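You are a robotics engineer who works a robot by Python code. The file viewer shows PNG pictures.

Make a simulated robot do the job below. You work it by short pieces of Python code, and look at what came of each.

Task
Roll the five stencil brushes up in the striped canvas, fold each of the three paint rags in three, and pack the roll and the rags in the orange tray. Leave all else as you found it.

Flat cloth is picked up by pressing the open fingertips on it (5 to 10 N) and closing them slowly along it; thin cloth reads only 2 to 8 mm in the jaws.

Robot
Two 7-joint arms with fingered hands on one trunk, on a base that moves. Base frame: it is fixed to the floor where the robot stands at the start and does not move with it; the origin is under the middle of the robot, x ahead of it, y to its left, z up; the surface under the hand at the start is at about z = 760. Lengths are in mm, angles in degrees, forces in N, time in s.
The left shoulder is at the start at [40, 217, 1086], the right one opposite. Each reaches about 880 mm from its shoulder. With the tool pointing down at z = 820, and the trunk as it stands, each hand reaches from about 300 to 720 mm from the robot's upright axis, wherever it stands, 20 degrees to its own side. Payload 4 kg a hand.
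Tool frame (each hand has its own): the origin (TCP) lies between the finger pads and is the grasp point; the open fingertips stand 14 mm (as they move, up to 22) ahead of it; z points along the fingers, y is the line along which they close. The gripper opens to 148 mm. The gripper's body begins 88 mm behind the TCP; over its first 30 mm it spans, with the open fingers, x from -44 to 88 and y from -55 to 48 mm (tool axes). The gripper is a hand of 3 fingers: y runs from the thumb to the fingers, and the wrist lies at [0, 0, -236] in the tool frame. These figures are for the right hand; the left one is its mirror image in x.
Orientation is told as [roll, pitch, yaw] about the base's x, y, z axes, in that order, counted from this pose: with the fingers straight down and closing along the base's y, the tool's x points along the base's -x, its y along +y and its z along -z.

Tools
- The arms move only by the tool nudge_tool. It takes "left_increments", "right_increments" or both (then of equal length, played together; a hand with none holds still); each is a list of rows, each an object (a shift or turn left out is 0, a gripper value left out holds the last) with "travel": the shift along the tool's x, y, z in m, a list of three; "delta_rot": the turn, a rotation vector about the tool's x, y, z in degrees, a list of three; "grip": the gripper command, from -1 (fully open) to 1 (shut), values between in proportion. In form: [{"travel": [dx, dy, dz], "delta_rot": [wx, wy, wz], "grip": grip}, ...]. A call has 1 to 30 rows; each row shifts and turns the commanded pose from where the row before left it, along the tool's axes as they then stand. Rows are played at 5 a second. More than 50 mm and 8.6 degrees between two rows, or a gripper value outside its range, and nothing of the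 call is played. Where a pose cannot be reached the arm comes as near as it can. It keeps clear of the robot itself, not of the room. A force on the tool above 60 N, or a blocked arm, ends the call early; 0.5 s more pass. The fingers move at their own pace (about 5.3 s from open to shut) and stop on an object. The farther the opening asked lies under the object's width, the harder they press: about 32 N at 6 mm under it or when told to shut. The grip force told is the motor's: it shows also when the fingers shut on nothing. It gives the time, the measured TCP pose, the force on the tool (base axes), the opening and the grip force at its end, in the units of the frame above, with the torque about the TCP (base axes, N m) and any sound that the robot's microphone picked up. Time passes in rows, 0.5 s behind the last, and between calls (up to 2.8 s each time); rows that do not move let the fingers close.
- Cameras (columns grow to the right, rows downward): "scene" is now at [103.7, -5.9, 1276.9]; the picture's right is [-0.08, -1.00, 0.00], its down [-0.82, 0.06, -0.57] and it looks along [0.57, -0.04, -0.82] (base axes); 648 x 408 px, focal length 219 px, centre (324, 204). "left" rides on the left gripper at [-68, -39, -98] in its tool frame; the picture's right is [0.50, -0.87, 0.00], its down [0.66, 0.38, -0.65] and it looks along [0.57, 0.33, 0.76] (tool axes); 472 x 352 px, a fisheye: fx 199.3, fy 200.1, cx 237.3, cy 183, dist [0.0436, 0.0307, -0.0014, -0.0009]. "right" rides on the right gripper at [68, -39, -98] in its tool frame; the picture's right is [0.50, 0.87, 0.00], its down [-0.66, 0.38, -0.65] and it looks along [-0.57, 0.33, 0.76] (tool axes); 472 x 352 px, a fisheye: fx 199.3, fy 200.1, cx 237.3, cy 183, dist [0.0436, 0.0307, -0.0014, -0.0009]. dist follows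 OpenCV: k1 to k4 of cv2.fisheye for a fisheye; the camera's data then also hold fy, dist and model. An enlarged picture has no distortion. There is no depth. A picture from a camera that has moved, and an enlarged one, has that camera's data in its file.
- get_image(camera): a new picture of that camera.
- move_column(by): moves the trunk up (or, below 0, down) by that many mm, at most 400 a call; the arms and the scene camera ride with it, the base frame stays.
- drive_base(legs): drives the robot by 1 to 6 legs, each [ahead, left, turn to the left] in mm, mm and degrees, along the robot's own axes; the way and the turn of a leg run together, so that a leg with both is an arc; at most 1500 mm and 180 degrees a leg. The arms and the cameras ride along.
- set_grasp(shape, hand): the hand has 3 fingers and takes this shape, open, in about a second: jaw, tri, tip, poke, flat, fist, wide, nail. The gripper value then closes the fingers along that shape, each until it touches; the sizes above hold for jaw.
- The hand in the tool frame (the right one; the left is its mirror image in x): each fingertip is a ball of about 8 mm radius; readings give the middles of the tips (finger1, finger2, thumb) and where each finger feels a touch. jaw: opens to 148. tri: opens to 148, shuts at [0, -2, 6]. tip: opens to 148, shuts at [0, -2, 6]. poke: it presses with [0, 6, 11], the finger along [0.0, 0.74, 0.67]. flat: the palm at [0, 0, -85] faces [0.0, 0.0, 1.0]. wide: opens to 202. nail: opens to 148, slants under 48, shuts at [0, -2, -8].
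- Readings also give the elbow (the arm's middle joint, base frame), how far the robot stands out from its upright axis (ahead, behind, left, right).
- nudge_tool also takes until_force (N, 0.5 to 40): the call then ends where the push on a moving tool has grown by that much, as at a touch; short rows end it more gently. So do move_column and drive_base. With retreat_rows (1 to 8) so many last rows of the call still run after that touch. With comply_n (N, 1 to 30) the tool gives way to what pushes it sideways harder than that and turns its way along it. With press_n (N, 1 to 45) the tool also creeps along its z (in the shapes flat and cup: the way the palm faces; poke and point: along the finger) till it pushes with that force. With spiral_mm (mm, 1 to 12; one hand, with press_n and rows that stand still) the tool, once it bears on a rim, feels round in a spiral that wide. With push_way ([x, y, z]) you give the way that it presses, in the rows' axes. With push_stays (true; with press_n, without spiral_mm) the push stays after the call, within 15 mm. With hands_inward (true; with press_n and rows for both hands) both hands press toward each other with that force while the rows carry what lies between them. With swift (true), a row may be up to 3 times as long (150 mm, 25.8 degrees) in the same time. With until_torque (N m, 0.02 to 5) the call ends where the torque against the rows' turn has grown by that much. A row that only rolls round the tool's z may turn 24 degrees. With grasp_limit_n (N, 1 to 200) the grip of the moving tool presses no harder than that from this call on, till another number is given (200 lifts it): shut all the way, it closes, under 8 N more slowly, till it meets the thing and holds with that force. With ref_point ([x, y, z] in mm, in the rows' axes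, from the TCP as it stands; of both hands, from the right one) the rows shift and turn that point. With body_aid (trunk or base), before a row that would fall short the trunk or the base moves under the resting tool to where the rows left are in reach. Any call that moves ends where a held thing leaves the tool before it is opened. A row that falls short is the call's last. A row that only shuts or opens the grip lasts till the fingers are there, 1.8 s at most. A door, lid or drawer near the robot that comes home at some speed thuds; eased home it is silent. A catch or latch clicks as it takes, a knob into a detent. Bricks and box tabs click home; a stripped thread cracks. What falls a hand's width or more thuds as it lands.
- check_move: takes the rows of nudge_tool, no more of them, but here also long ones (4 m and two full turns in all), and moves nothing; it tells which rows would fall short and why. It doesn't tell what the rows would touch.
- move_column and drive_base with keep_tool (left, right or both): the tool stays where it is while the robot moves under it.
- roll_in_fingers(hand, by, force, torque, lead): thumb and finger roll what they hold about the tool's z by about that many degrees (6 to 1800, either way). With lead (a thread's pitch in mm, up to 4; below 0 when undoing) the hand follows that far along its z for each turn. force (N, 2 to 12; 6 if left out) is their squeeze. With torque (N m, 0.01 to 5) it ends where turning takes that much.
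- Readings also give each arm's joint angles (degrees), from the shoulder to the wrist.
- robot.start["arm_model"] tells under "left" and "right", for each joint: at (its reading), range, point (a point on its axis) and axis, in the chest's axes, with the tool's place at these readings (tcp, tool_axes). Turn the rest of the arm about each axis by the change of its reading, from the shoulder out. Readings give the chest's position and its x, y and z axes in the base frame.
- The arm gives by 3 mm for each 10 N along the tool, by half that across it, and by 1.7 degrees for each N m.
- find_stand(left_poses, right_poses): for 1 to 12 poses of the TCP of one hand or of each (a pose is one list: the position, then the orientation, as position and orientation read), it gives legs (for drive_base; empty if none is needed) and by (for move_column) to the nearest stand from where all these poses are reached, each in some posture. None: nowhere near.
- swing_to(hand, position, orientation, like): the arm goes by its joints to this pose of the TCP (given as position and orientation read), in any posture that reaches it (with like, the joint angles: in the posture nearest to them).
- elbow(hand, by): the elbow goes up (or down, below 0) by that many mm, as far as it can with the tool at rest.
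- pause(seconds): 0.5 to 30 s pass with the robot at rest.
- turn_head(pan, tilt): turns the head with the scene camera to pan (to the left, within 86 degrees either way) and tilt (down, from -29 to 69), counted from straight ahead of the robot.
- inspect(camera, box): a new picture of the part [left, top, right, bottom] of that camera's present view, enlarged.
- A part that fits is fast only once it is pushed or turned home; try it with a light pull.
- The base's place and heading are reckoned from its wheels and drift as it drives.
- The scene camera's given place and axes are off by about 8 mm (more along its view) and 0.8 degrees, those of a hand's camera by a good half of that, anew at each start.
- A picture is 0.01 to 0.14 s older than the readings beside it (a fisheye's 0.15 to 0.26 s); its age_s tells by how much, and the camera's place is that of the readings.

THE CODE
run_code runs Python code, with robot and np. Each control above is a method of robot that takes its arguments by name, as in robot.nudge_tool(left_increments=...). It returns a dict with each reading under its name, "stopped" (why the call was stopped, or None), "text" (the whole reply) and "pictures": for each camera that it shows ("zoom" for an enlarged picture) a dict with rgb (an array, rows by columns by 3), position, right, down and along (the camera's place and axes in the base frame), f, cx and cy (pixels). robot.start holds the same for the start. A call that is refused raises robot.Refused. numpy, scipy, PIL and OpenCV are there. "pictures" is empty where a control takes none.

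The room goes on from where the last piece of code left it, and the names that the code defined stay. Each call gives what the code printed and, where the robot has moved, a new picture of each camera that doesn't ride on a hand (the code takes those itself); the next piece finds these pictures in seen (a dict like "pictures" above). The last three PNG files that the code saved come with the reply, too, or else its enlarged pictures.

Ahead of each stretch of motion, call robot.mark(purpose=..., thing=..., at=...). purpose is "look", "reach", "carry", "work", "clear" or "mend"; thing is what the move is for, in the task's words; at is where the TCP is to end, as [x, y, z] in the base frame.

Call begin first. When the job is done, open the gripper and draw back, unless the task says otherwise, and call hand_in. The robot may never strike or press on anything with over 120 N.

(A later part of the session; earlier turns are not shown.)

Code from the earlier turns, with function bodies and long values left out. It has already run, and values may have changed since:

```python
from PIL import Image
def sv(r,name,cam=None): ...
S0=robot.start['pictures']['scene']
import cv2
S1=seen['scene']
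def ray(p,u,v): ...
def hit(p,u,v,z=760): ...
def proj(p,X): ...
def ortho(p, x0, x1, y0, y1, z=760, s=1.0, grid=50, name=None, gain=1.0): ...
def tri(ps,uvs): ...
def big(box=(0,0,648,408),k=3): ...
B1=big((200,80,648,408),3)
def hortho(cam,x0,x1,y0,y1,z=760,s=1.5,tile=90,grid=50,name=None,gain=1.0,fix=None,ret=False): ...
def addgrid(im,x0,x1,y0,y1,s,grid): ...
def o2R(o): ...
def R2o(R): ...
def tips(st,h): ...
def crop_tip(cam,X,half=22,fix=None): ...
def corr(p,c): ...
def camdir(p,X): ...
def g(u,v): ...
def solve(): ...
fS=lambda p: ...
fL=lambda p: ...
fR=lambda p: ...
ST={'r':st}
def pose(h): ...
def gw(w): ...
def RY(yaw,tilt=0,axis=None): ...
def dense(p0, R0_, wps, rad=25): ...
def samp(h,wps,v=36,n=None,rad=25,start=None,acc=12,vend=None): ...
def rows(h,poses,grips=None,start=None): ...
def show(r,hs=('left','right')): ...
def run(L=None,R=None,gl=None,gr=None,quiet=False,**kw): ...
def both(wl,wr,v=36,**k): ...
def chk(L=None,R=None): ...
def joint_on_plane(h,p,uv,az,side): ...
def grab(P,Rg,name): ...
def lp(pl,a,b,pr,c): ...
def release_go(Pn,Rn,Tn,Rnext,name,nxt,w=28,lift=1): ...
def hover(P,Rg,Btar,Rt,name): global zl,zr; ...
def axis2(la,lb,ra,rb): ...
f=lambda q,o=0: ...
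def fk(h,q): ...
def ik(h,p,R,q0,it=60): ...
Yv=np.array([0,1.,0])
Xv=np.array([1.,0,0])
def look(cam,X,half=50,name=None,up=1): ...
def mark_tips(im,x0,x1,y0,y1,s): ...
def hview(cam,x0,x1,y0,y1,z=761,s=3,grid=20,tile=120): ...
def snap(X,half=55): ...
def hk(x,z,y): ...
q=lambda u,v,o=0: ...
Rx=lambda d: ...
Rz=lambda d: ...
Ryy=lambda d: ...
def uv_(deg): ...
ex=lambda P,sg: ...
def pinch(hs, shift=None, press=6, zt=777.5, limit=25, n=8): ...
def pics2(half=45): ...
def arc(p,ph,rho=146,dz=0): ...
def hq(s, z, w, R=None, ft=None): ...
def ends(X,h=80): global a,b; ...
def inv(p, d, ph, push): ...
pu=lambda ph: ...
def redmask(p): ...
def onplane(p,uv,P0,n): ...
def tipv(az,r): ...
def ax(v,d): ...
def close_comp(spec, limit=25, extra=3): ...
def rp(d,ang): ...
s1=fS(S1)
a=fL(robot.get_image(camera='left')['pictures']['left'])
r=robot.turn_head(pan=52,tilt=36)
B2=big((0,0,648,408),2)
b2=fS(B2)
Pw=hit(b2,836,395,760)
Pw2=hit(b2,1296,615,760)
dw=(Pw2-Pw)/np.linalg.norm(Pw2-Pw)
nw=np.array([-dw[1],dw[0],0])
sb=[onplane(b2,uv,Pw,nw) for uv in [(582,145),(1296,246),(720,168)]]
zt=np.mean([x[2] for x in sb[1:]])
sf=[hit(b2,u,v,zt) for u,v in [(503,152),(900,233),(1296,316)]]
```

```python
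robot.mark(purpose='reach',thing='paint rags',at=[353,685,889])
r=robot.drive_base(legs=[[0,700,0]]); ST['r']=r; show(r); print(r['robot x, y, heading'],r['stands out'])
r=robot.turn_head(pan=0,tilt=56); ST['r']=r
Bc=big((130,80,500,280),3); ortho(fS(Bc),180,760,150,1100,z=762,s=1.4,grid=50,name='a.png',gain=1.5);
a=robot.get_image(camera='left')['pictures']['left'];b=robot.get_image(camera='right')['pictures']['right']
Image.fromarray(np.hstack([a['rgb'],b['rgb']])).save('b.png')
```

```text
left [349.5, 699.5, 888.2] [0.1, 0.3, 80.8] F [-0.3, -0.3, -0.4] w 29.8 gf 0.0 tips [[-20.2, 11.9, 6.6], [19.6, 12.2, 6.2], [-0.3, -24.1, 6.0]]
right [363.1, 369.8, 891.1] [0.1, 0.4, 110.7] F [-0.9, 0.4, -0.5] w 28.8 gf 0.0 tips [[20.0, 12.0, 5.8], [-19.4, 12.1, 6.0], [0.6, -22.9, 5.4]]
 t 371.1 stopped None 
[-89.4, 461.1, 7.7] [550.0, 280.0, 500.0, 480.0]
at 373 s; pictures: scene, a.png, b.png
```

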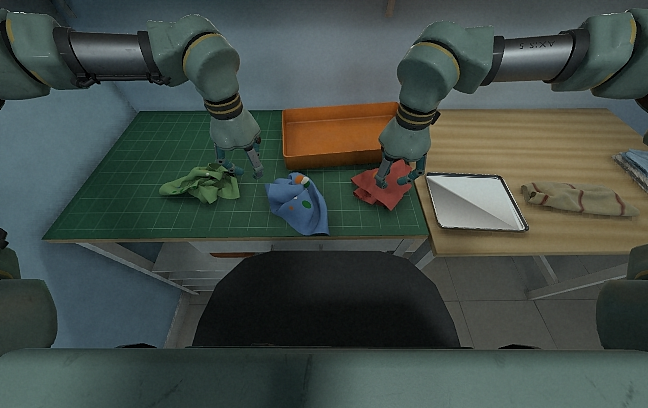

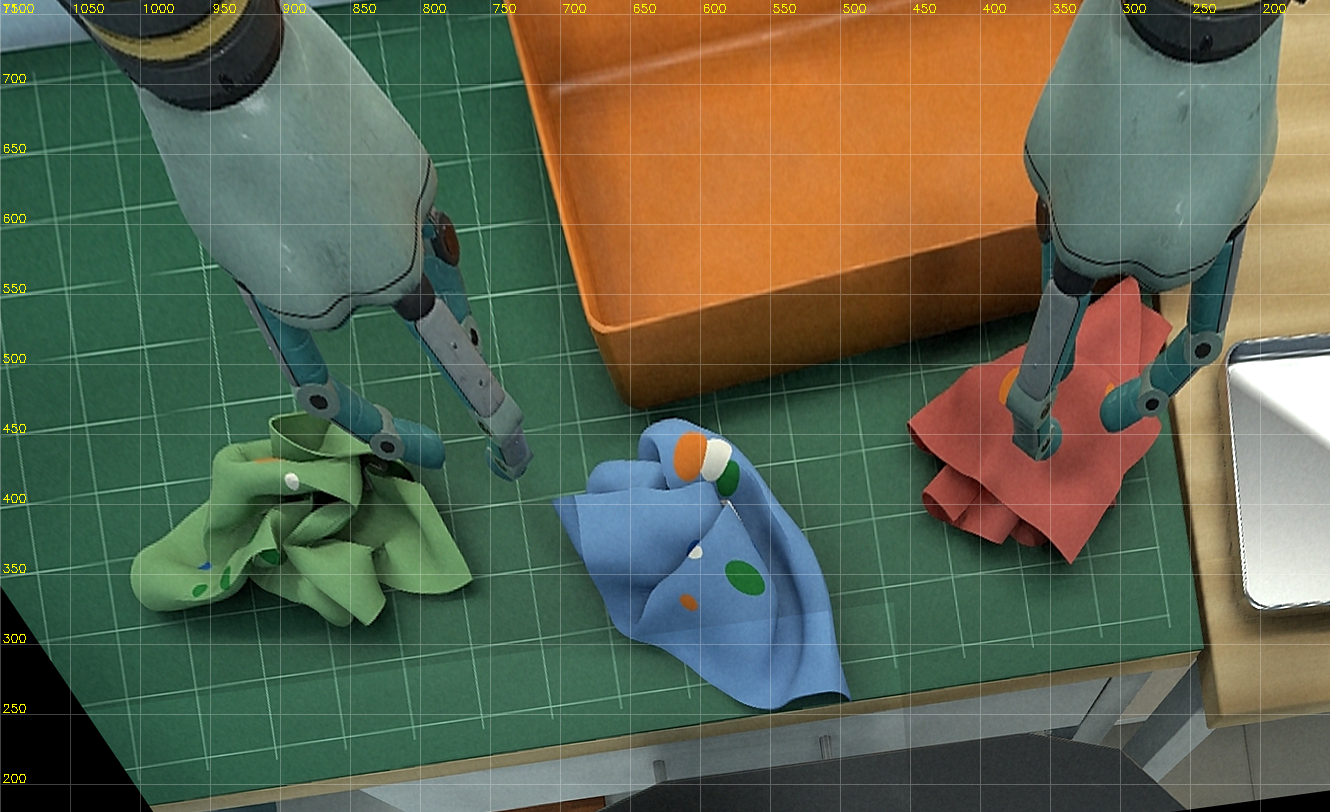

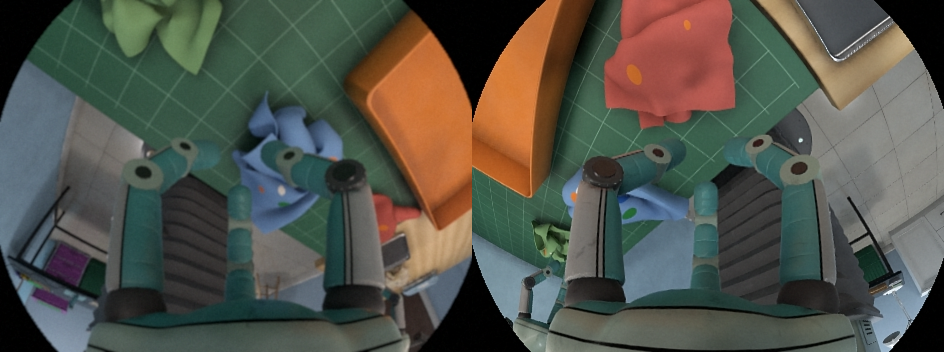

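```python
def up(im,k=1.5,g=1.0): return np.clip(cv2.resize(im,None,fx=k,fy=k,interpolation=cv2.INTER_CUBIC)*float(g),0,255).astype(np.uint8)
def pair(s_,h_,name,g=1.5):
    A=up(s_['rgb'],1.25,g); B=up(h_['rgb'],A.shape[0]/h_['rgb'].shape[0]); Image.fromarray(np.hstack([A,B[:A.shape[0]]])).save(name)
sR=look('scene',[440,350,785],28); hR=look('right',[440,350,785],115); pair(sR,hR,'a.png')
sB=look('scene',[350,590,785],36); hB=look('left',[350,590,785],75); pair(sB,hB,'b.png')
sG=look('scene',[375,860,785],30); hG=look('left',[375,840,785],80); pair(sG,hG,'c.png')
print(hR['rgb'].shape,hB['rgb'].shape,hG['rgb'].shape)
```

```text
(472, 472, 3) (472, 472, 3) (472, 472, 3)
at 373 s; pictures: a.png, b.png, c.png
```

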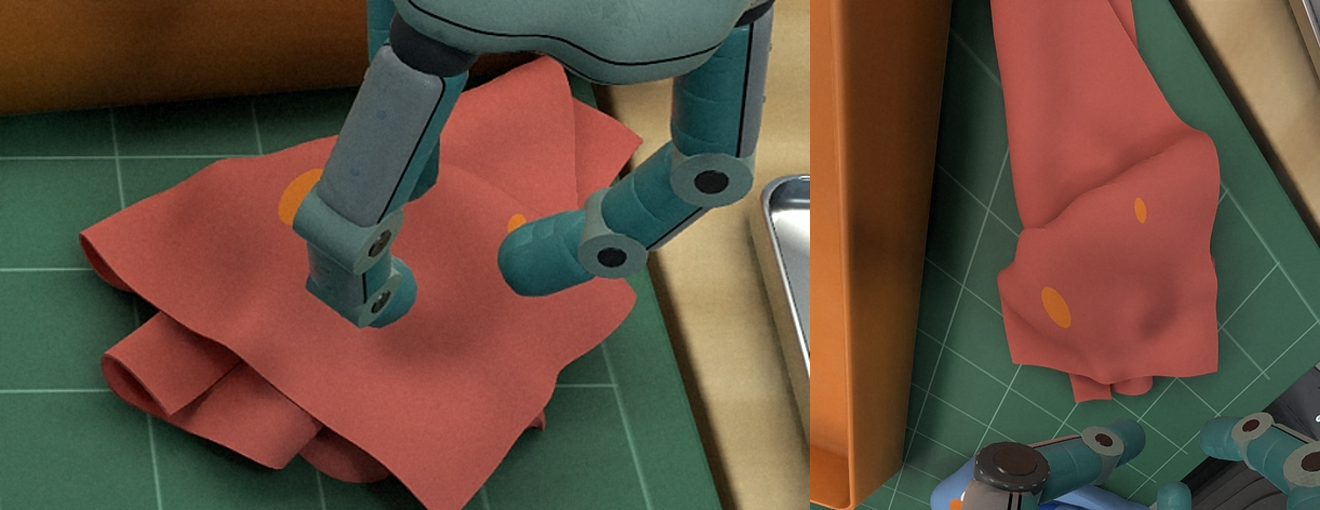

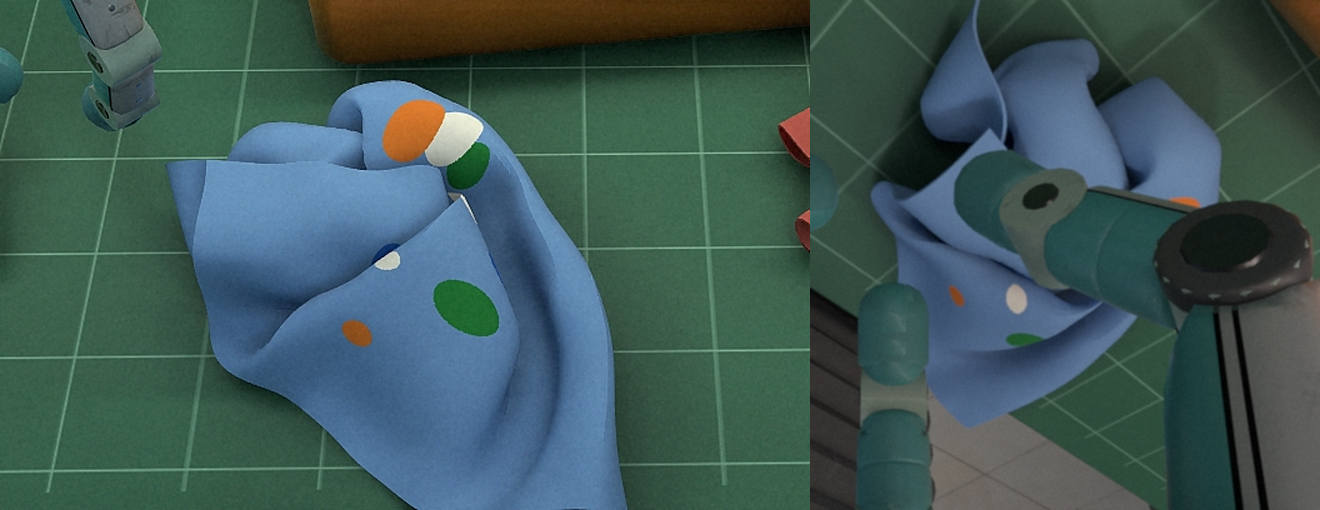

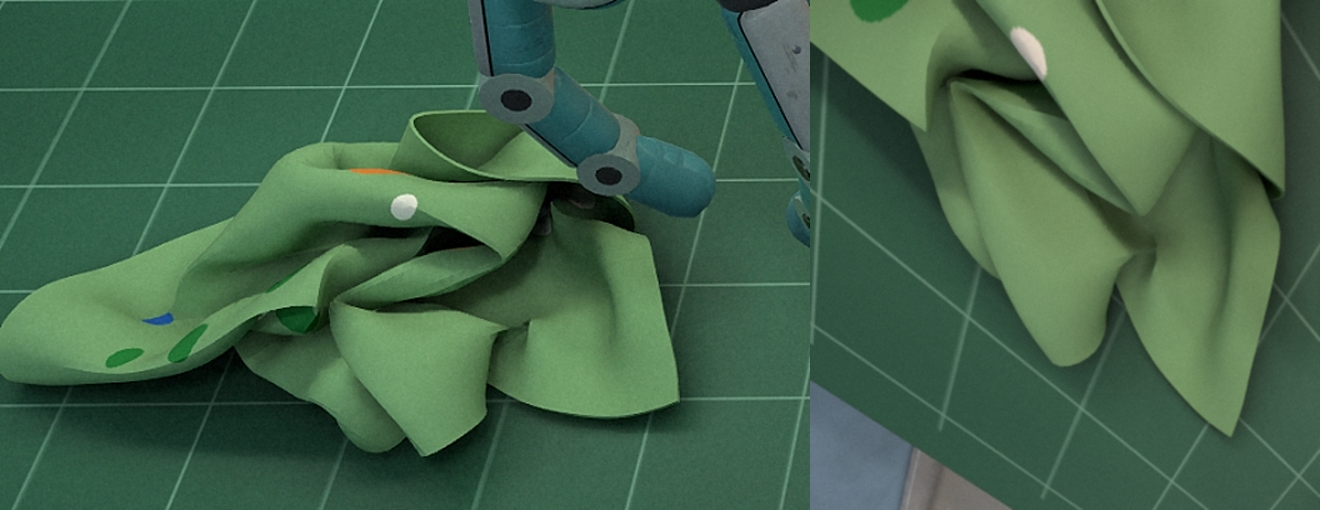

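```python
kh=472/510
def hz(u,v): return ((u-810)*kh,v*kh)
bc=fS(Bc); A,e=tri([hR,bc],[hz(1217,373),proj(bc,[358,335.5,762])[0]]); print(A,e)
E1=hit(hR,*hz(1215,300),A[2]+4); E2=hit(hR,*hz(1140,378),A[2]+4); print(E1,E2,[np.degrees(np.arctan2(*(E-A)[[1,0]])) for E in (E1,E2)])
def gapR(beta,thm,tilt=0):
    # tool whose finger pair (mid at tool azimuth thm) faces world azimuth beta; tilt raises the third finger
    R=RY(beta+thm-180); u_,w_=uv_(beta); return ax(w_,tilt)@R
def midv(thm,r): return np.array([r/2*np.cos(np.radians(thm)),r/2*np.sin(np.radians(thm)),6.])
Rr_=gapR(8,210,6); print((Rr_@tipv(30,20)).round(),(Rr_@midv(210,20)).round())
for dz in (0,120):
    for p_,R_ in [([400,420,1150],RY(129)),([400,420,1150],ax(Xv,45)@RY(129)),([400,420,1150],ax(Yv,-45)@RY(129))]:
        print(dz,robot.find_stand(right_poses=[list(map(float,p_))+list(map(float,R2o(R_)))])['text'][:200].replace('\n',' '))
    break
```

```text
[345.76622566 340.22829557 780.13163646] [array([-0.2,  0.1]), array([0.2, 0.1])]
[384.99679038 315.11534029 784.13163646] [380.1486251  384.92966517 784.13163646] [np.float64(-32.62483131101639), np.float64(52.43404085774912)]
[-20.  -3.  -4.] [ 9.  1. -7.]
0 legs: [] by: 100.0
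0 legs: [] by: 0.0
0 legs: [] by: 0.0
at 373 s; pictures: scene
```

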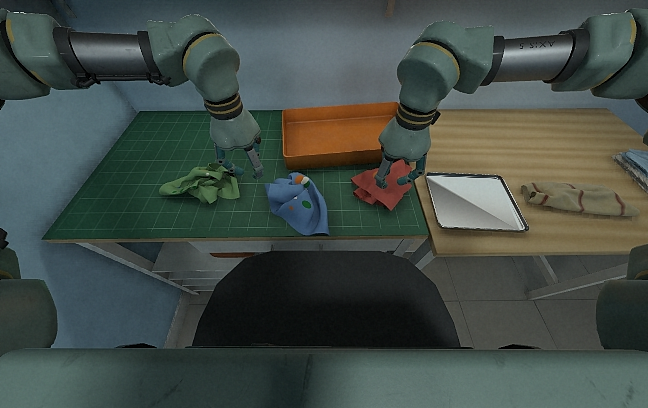

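```python
def slant(head,tilt,spin=0):
    # tool pointing toward heading `head`, `tilt` degrees from straight down; two fingers low, thumb high
    u_,w_=uv_(head); R=ax(w_,-tilt)@RY(90+head); return ax(R[:,2],spin)@R if spin else R
for hd in (10,30,50):
    for tl in (42,55):
        Rs=slant(hd,tl); u_,w_=uv_(hd); T=np.r_[(A+20*u_)[:2],770]-Rs@np.array([0,11,6.])
        t=robot.check_move(right_increments=rows('right',[(T-30*u_+[0,0,50],Rs),(T-30*u_,Rs),(T,Rs)]))['text']; print(hd,tl,t.split('\n')[0][:170])
print(ST['r']['right_joint angles'],ST['r']['left_joint angles'])
```

```text
10 42 right hand would fall short: row 1, 2, 3 (row 1: joint 4 at its end (1 is at the shoulder); short by 23.0 mm and 14.0 degrees; another posture of the arm reaches the last
10 55 right hand would fall short: row 1, 2, 3 (row 1: joint 4 at its end (1 is at the shoulder); short by 34.0 mm and 27.0 degrees; the last pose is in reach with the trunk mo
30 42 right hand would fall short: row 1, 2, 3 (row 1: joint 4 at its end (1 is at the shoulder); short by 21.0 mm and 13.0 degrees; another posture of the arm reaches the last
30 55 right hand would fall short: row 1, 2, 3 (row 1: joint 4 at its end (1 is at the shoulder); short by 33.0 mm and 25.0 degrees; another posture of the arm reaches the last
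50 42 every row is in reach
50 55 right hand would fall short: row 1 (row 1: joint 4 at its end (1 is at the shoulder); short by 23.0 mm and 19.0 degrees; another posture of the arm reaches the last pose;
[106.5, 36.4, -103.7, 116.1, -109.6, 97.3, 34.6] [106.9, 39.0, -106.0, 109.9, -108.8, 96.8, 22.0]
at 373 s; pictures: scene
```

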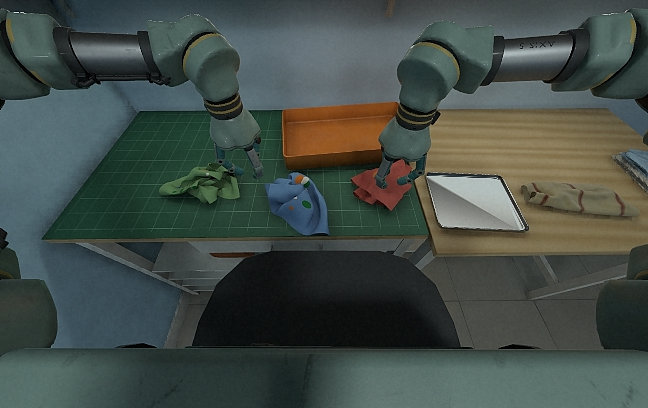

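```python
p=robot.get_image(camera='scene')['pictures']['scene']
Image.fromarray(p['rgb']).resize((1296,816),Image.LANCZOS).save('a.png')
print(ST['r']['text'])
```

```text
time_s: 372.7
left_position: [349.9, 697.1, 888.6]
left_orientation: [0.1, 0.1, 80.8]
left_contact_force: [-0.3, 0.2, -0.1]
left_wrist_torque: [-0.02, -0.05, 0.01]
left_width: 29.8
left_gripper_force: 0.0
left_shape: jaw
left_fingertips: [[-20.2, 11.9, 6.6], [19.6, 12.2, 6.2], [-0.3, -24.1, 6.0]]
left_joint angles: [106.9, 39.0, -106.0, 109.9, -108.8, 96.8, 22.0]
left_elbow: [184.0, 922.0, 1166.0]
right_position: [363.4, 367.4, 890.9]
right_orientation: [0.1, 0.2, 110.7]
right_contact_force: [-0.8, -0.8, -0.5]
right_wrist_torque: [0.14, -0.11, 0.01]
right_width: 28.8
right_gripper_force: 0.1
right_shape: jaw
right_fingertips: [[20.0, 12.0, 5.8], [-19.4, 12.1, 6.0], [0.6, -22.9, 5.4]]
right_joint angles: [106.5, 36.4, -103.7, 116.1, -109.6, 97.3, 34.6]
right_elbow: [304.0, 96.0, 1168.0]
trunk travel left (down, up): [-256.0, 250.0]
robot x, y, heading: [-88.7, 459.5, 7.7]
stands out: [550.0, 280.0, 500.0, 480.0]
chest position: [-82.6, 458.2, 1085.5]
chest axes: [[0.9911, 0.1328, -0.0046], [-0.1328, 0.9911, -0.0001], [0.0045, 0.0007, 1.0]]
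head pan, tilt: [-0.1, 56.0]
at 373 s; pictures: a.png
```

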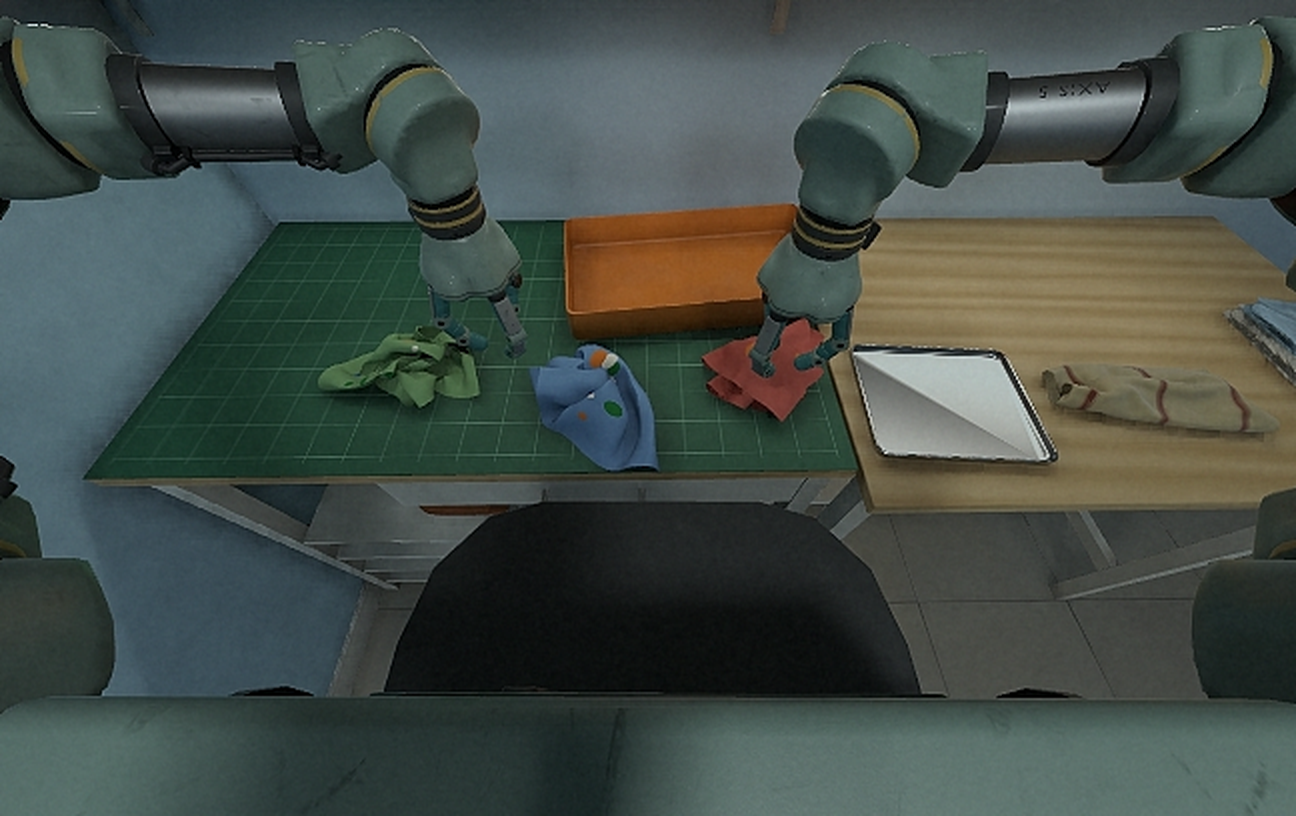

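```python
for nm,X,hf in [('a.png',(430,350,780),48),('b.png',(340,590,780),48),('c.png',(375,860,780),52)]:
    z=look('scene',np.array(X,float),hf)
    im=Image.fromarray(z['rgb']); print(im.size)
    g=np.clip(np.array(im.resize((im.size[0]*3//2,im.size[1]*3//2),Image.LANCZOS)).astype(float)*1.5,0,255).astype(np.uint8)
    Image.fromarray(g).save(nm)
```

```text
(648, 408)
(648, 408)
(648, 408)
at 373 s; pictures: a.png, b.png, c.png
```

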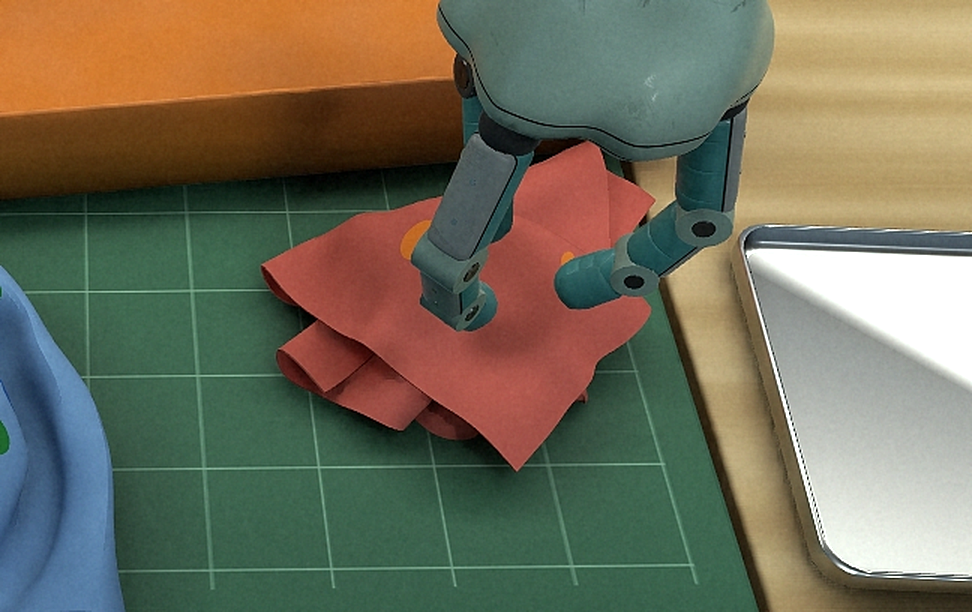

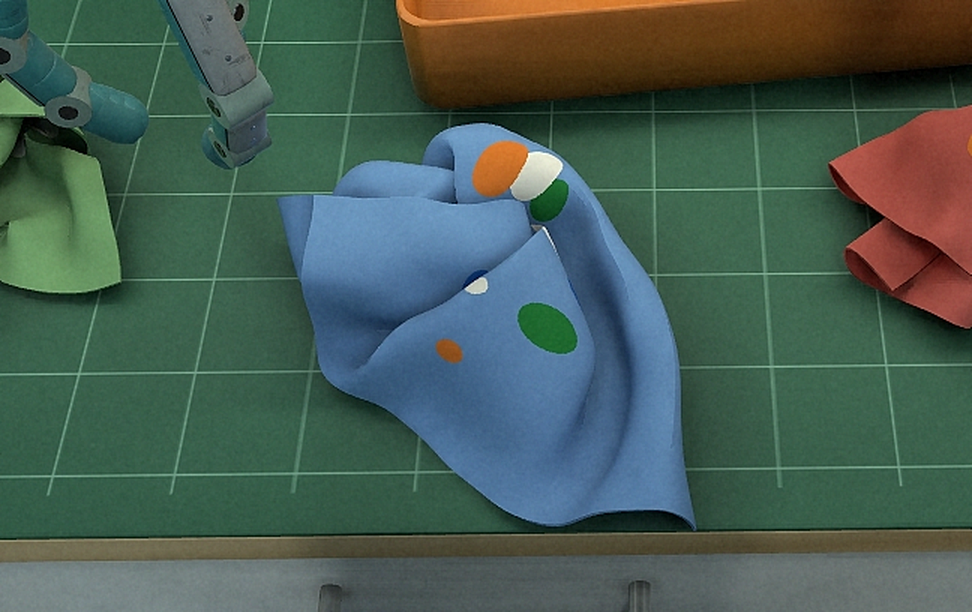

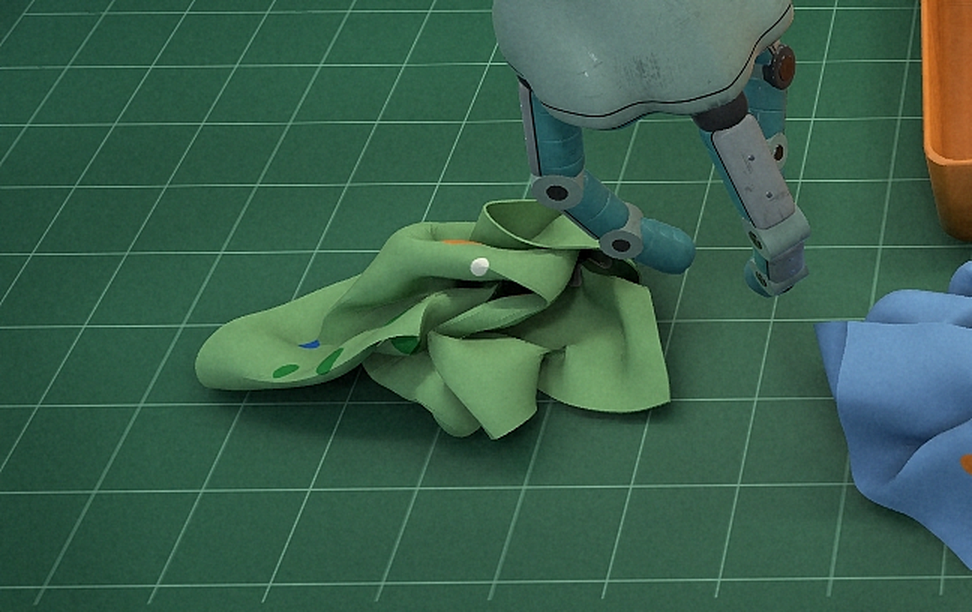

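```python
a=robot.get_image(camera='left')['pictures']['left'];b=robot.get_image(camera='right')['pictures']['right']
Image.fromarray(up(np.hstack([a['rgb'],b['rgb']]),1.5)).save('a.png')
z1=look('scene',np.array([360,610,785.]),33)
Image.fromarray(up(z1['rgb'],2,1.6)).save('b.png')
z2=look('left',np.array([350,600,785.]),90)
Image.fromarray(up(z2['rgb'],2,1.1)).save('c.png')
```

```text
at 373 s; pictures: a.png, b.png, c.png
```

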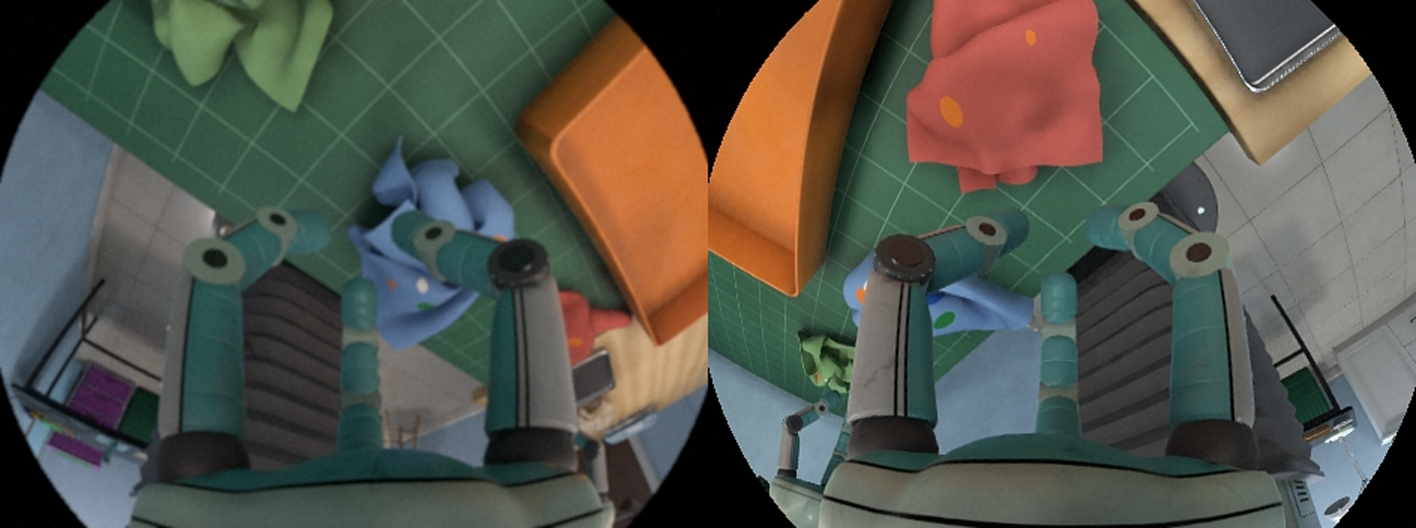

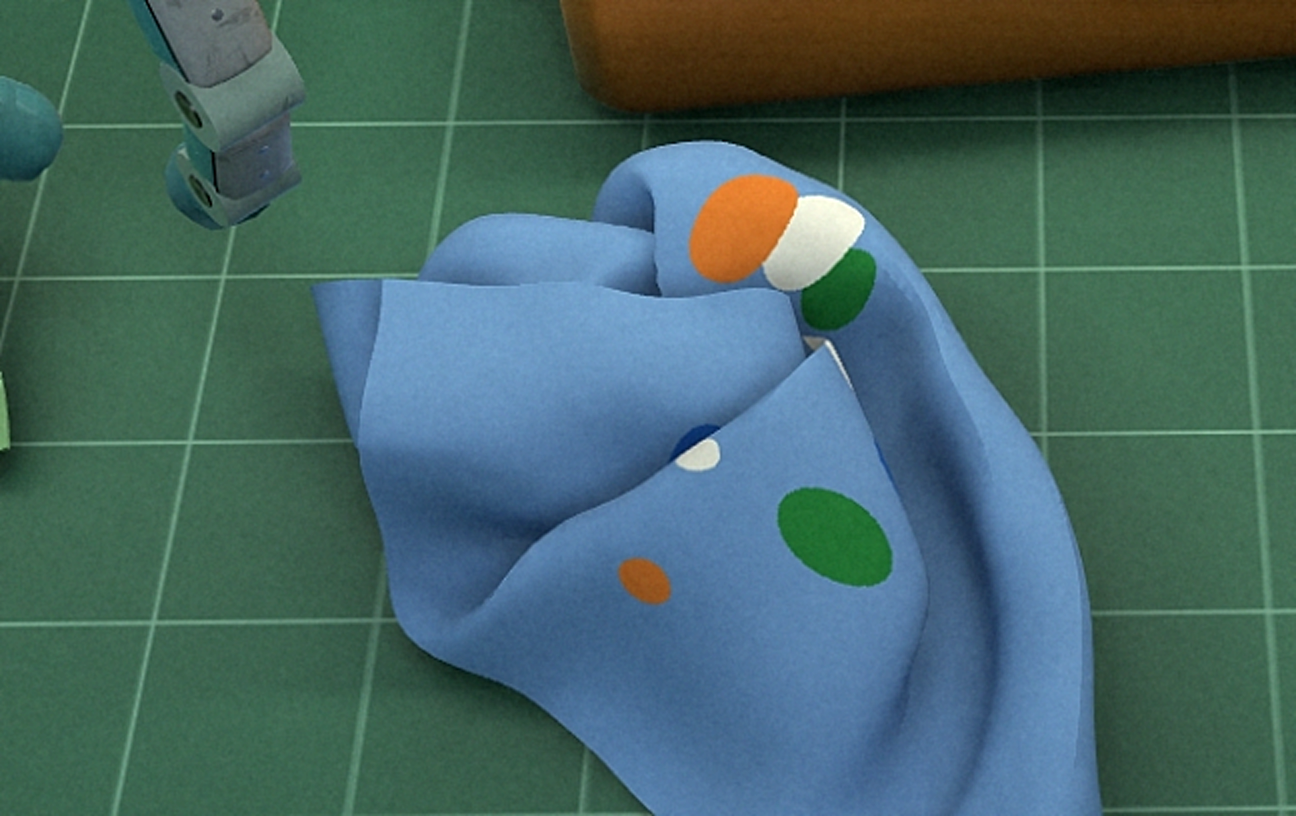

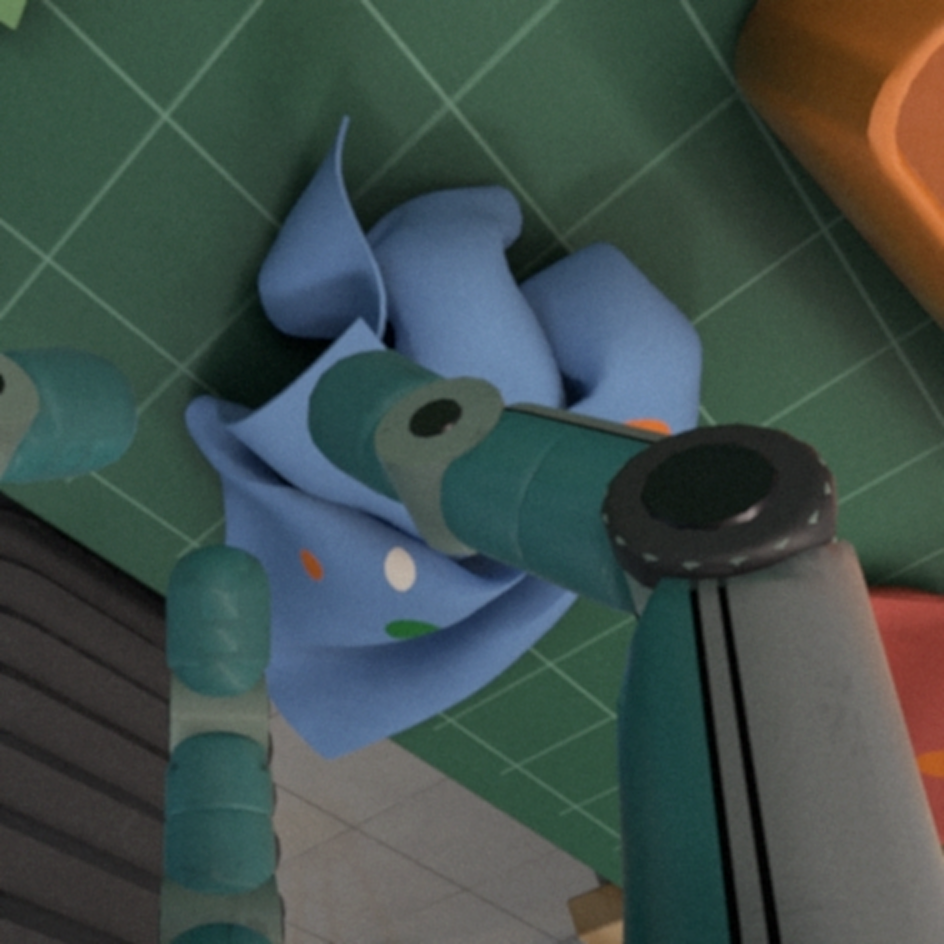

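```python
C2,e=tri([z1,z2],[(382/2,280/2),(361/2,319/2)]); print('C2',C2.round(1),e)
C3,e=tri([z1,z2],[(313/2,285/2),(346/2,118/2)]); print('C3',C3.round(1),e)
V,e=tri([z1,z2],[(425/2,648/2),(190/2,405/2)]); print('V',V.round(1),e)
z3=look('scene',np.array([280,530,765.]),24)
Image.fromarray(up(z3['rgb'],2,1.6)).save('a.png')
z4=look('right',np.array([285,520,765.]),45)
Image.fromarray(up(z4['rgb'],1.5,1.1)).save('b.png')
z5=look('left',np.array([280,520,765.]),35)
Image.fromarray(up(z5['rgb'],1.5,1.1)).save('c.png')
```

```text
C2 [370.7 669.5 808.6] [array([ 1.1, -0.7]), array([-1.1, -0.3])]
C3 [390.  698.2 778.4] [array([ 0.5, -0.2]), array([-0.5, -0.1])]
V [307.  652.9 759.8] [array([-0.2,  0.2]), array([0.2, 0. ])]
at 373 s; pictures: a.png, b.png, c.png
```

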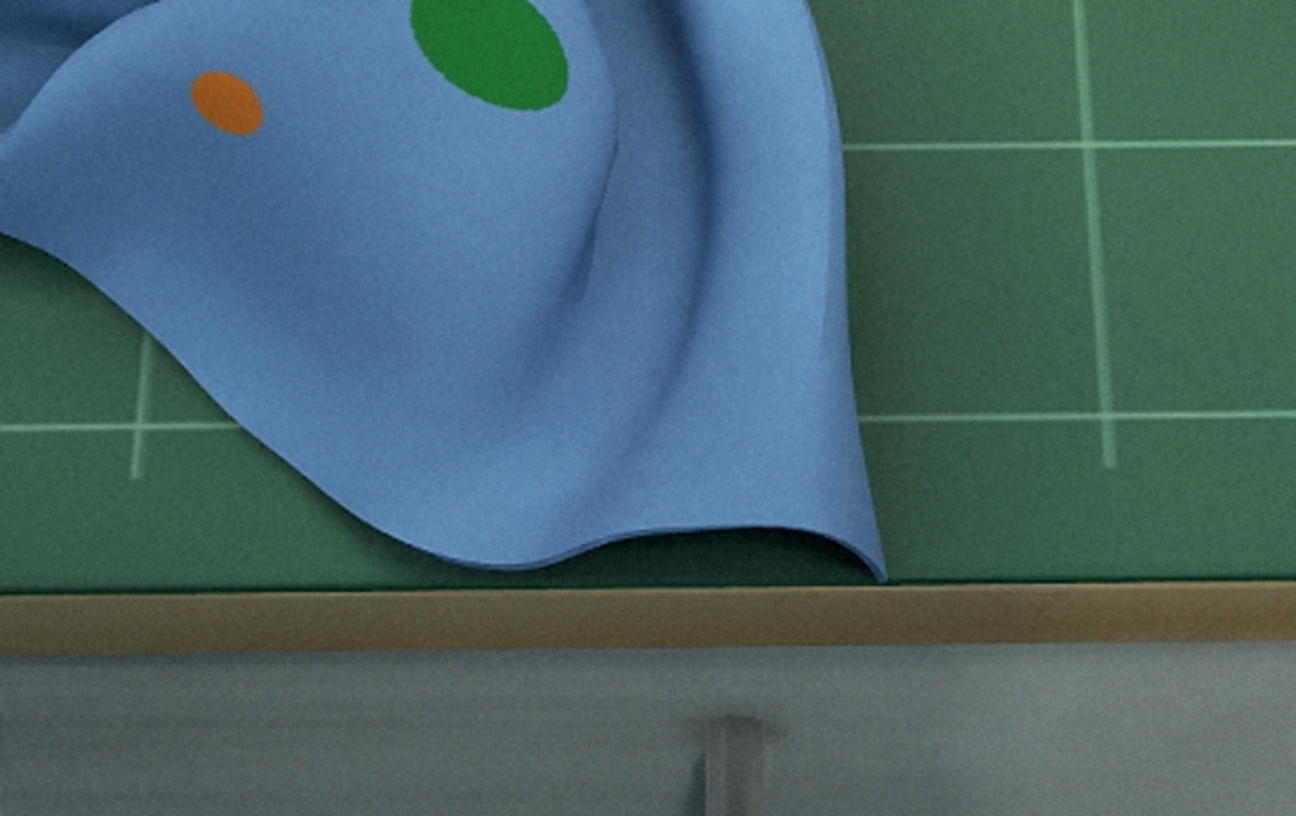

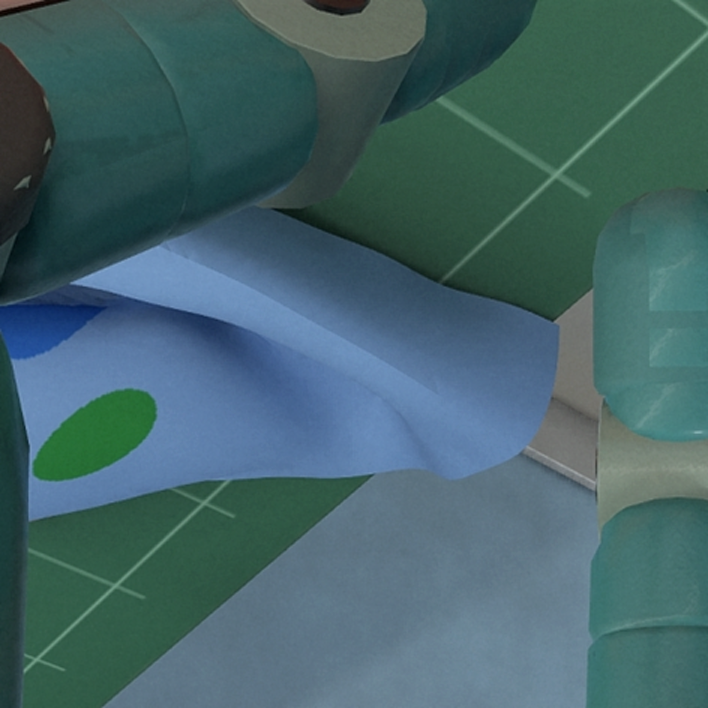

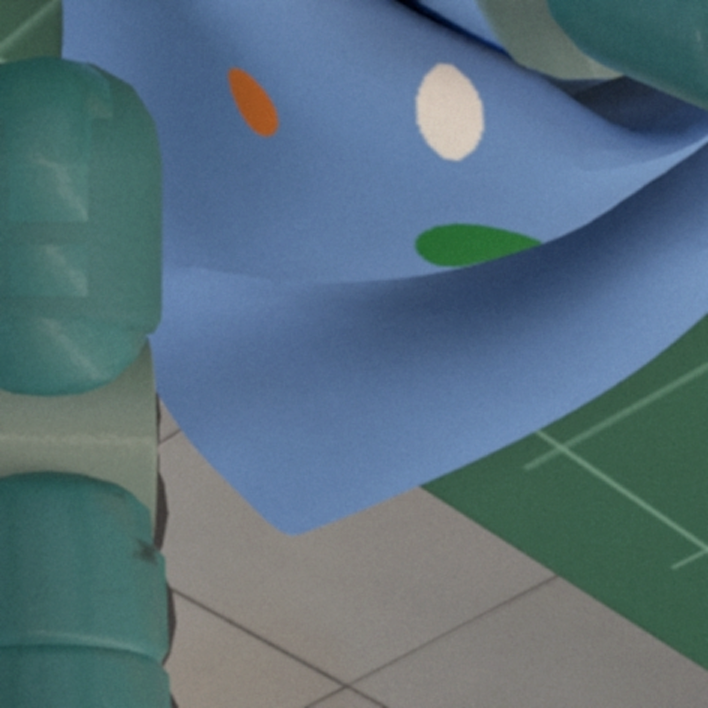

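```python
def curve3(pa,ua,pb,ub):
    # ua: points in picture a; ub: polyline in picture b; returns 3D points by epipolar crossing
    ub=np.array(ub,float); t=np.linspace(0,len(ub)-1,400)
    D=np.stack([np.interp(t,np.arange(len(ub)),ub[:,k]) for k in range(2)],1)
    out=[]
    for u in ua:
        best=None
        for d in D:
            X,e=tri([pa,pb],[u,tuple(d)]); c=np.linalg.norm(e[0])+np.linalg.norm(e[1])
            if best is None or c<best[0]: best=(c,X,d)
        out.append(best[1]); print(np.round(u),best[1].round(1),round(best[0],1),best[2].round())
    return np.array(out)
C1,e=tri([z3,z4],[(884/2,581/2),(558/1.5,322/1.5)]); print('C1',C1.round(1),e)
eb=np.array([(558,322),(557,360),(551,400),(540,428),(522,452),(490,470),(458,479),(425,470),(380,474),(300,478),(215,481),(120,500),(30,521)])/1.5
ea=np.array([(860,550),(820,533),(760,527),(690,529),(620,537),(560,562),(510,571),(440,555),(350,510),(240,425),(145,328),(70,262)])/2
E1=curve3(z3,[tuple(x) for x in ea],z4,eb)
u8,w8=uv_(8.0)
print('front edge coordinate of points', [(round(float((X-np.array([297,239,0]))@uv_(8.35)[0]),1)) for X in [C1]+list(E1)])
```

```text
C1 [260.3 491.1 758.7] [array([1.9, 1.6]), array([-2. ,  0.7])]
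[430. 275.] [256.  495.  778.1] 0.1 [366. 269.]
[410. 266.] [254.9 500.8 784.4] 0.3 [354. 293.]
[380. 264.] [254.  509.4 785.5] 0.4 [338. 307.]
[345. 264.] [253.4 519.5 783.4] 0.4 [318. 316.]
[310. 268.] [253.  529.9 778.7] 0.4 [300. 318.]
[280. 281.] [251.3 539.  771.5] 0.3 [288. 315.]
[255. 286.] [250.9 546.7 767.1] 0.1 [276. 314.]
[220. 278.] [253.7 558.1 763.8] 0.8 [250. 316.]
[175. 255.] [260.4 573.3 761. ] 0.8 [212. 318.]
[120. 212.] [273.3 593.5 759.5] 0.2 [151. 320.]
[ 72. 164.] [286.  610.9 763.2] 0.5 [ 93. 331.]
[ 35. 131.] [294.7 624.7 766. ] 0.6 [ 49. 341.]
front edge coordinate of points [0.3, -3.4, -3.7, -3.2, -2.4, -1.3, -1.7, -0.9, 3.5, 12.3, 28.0, 43.1, 53.7]
at 373 s; pictures: none, as the robot has not moved
```

```python
eb=np.array([(361,319),(320,352),(275,395),(230,425),(245,412),(215,398),(190,405)])/2
ea=np.array([(377,330),(368,390),(359,440)])/2
E2=curve3(z1,[tuple(x) for x in ea],z2,eb[:4])
for uv in [(450,284),(520,284),(600,286),(700,294),(790,296)]:
    print(uv,[hit(z1,uv[0]/2,uv[1]/2,z).round(0) for z in (800,810,820)])
z6=look('right',np.array([375,640,800.]),32)
Image.fromarray(up(z6['rgb'],1.5,1.1)).save('a.png')
print(robot.start['arm_model']['left'])
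```

```text
[188. 165.] [356.9 667.3 808.1] 0.1 [157. 179.]
[184. 195.] [341.  664.8 808. ] 0.1 [132. 201.]
[180. 220.] [329.4 663.9 805.9] 0.7 [115. 212.]
(450, 284) [array([378., 658., 800.]), array([370., 654., 810.]), array([362., 650., 820.])]
(520, 284) [array([380., 643., 800.]), array([372., 639., 810.]), array([364., 635., 820.])]
(600, 286) [array([382., 625., 800.]), array([374., 621., 810.]), array([366., 618., 820.])]
(700, 294) [array([382., 602., 800.]), array([375., 599., 810.]), array([367., 597., 820.])]
(790, 296) [array([385., 582., 800.]), array([377., 580., 810.]), array([369., 577., 820.])]
{'at': [106.26, 45.31, -81.77, 118.12, -115.58, 126.97, -59.37], 'range': [[-66.0, 170.0], [-23.0, 147.0], [-147.0, 147.0], [2.0, 144.0], [-164.0, 164.0], [-164.0, 164.0], [-172.0, 172.0]], 'point': [[35.2, 146.2, 1.0], [35.2, 216.4, 1.0], [109.0, 294.3, 22.9], [300.5, 455.1, 84.2], [348.8, 379.8, 112.3], [394.4, 200.5, 150.7], [394.9, 200.5, 95.7]], 'axis': [[0.0, -1.0, -0.0002], [-0.2843, -0.0002, 0.9587], [-0.6742, -0.7109, -0.2], [0.3789, -0.1005, -0.92], [-0.2414, 0.949, -0.203], [0.4355, 0.7457, 0.5043], [-0.0093, 0.0, 1.0]], 'slides': [False, False, False, False, False, False, False], 'tcp': [396.6, 200.5, -85.0], 'tool_axes': [[-1.0, -0.0014, -0.0093], [-0.0014, 1.0, 0.0], [0.0093, 0.0, -1.0]]}
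at 373 s; pictures: a.png
```

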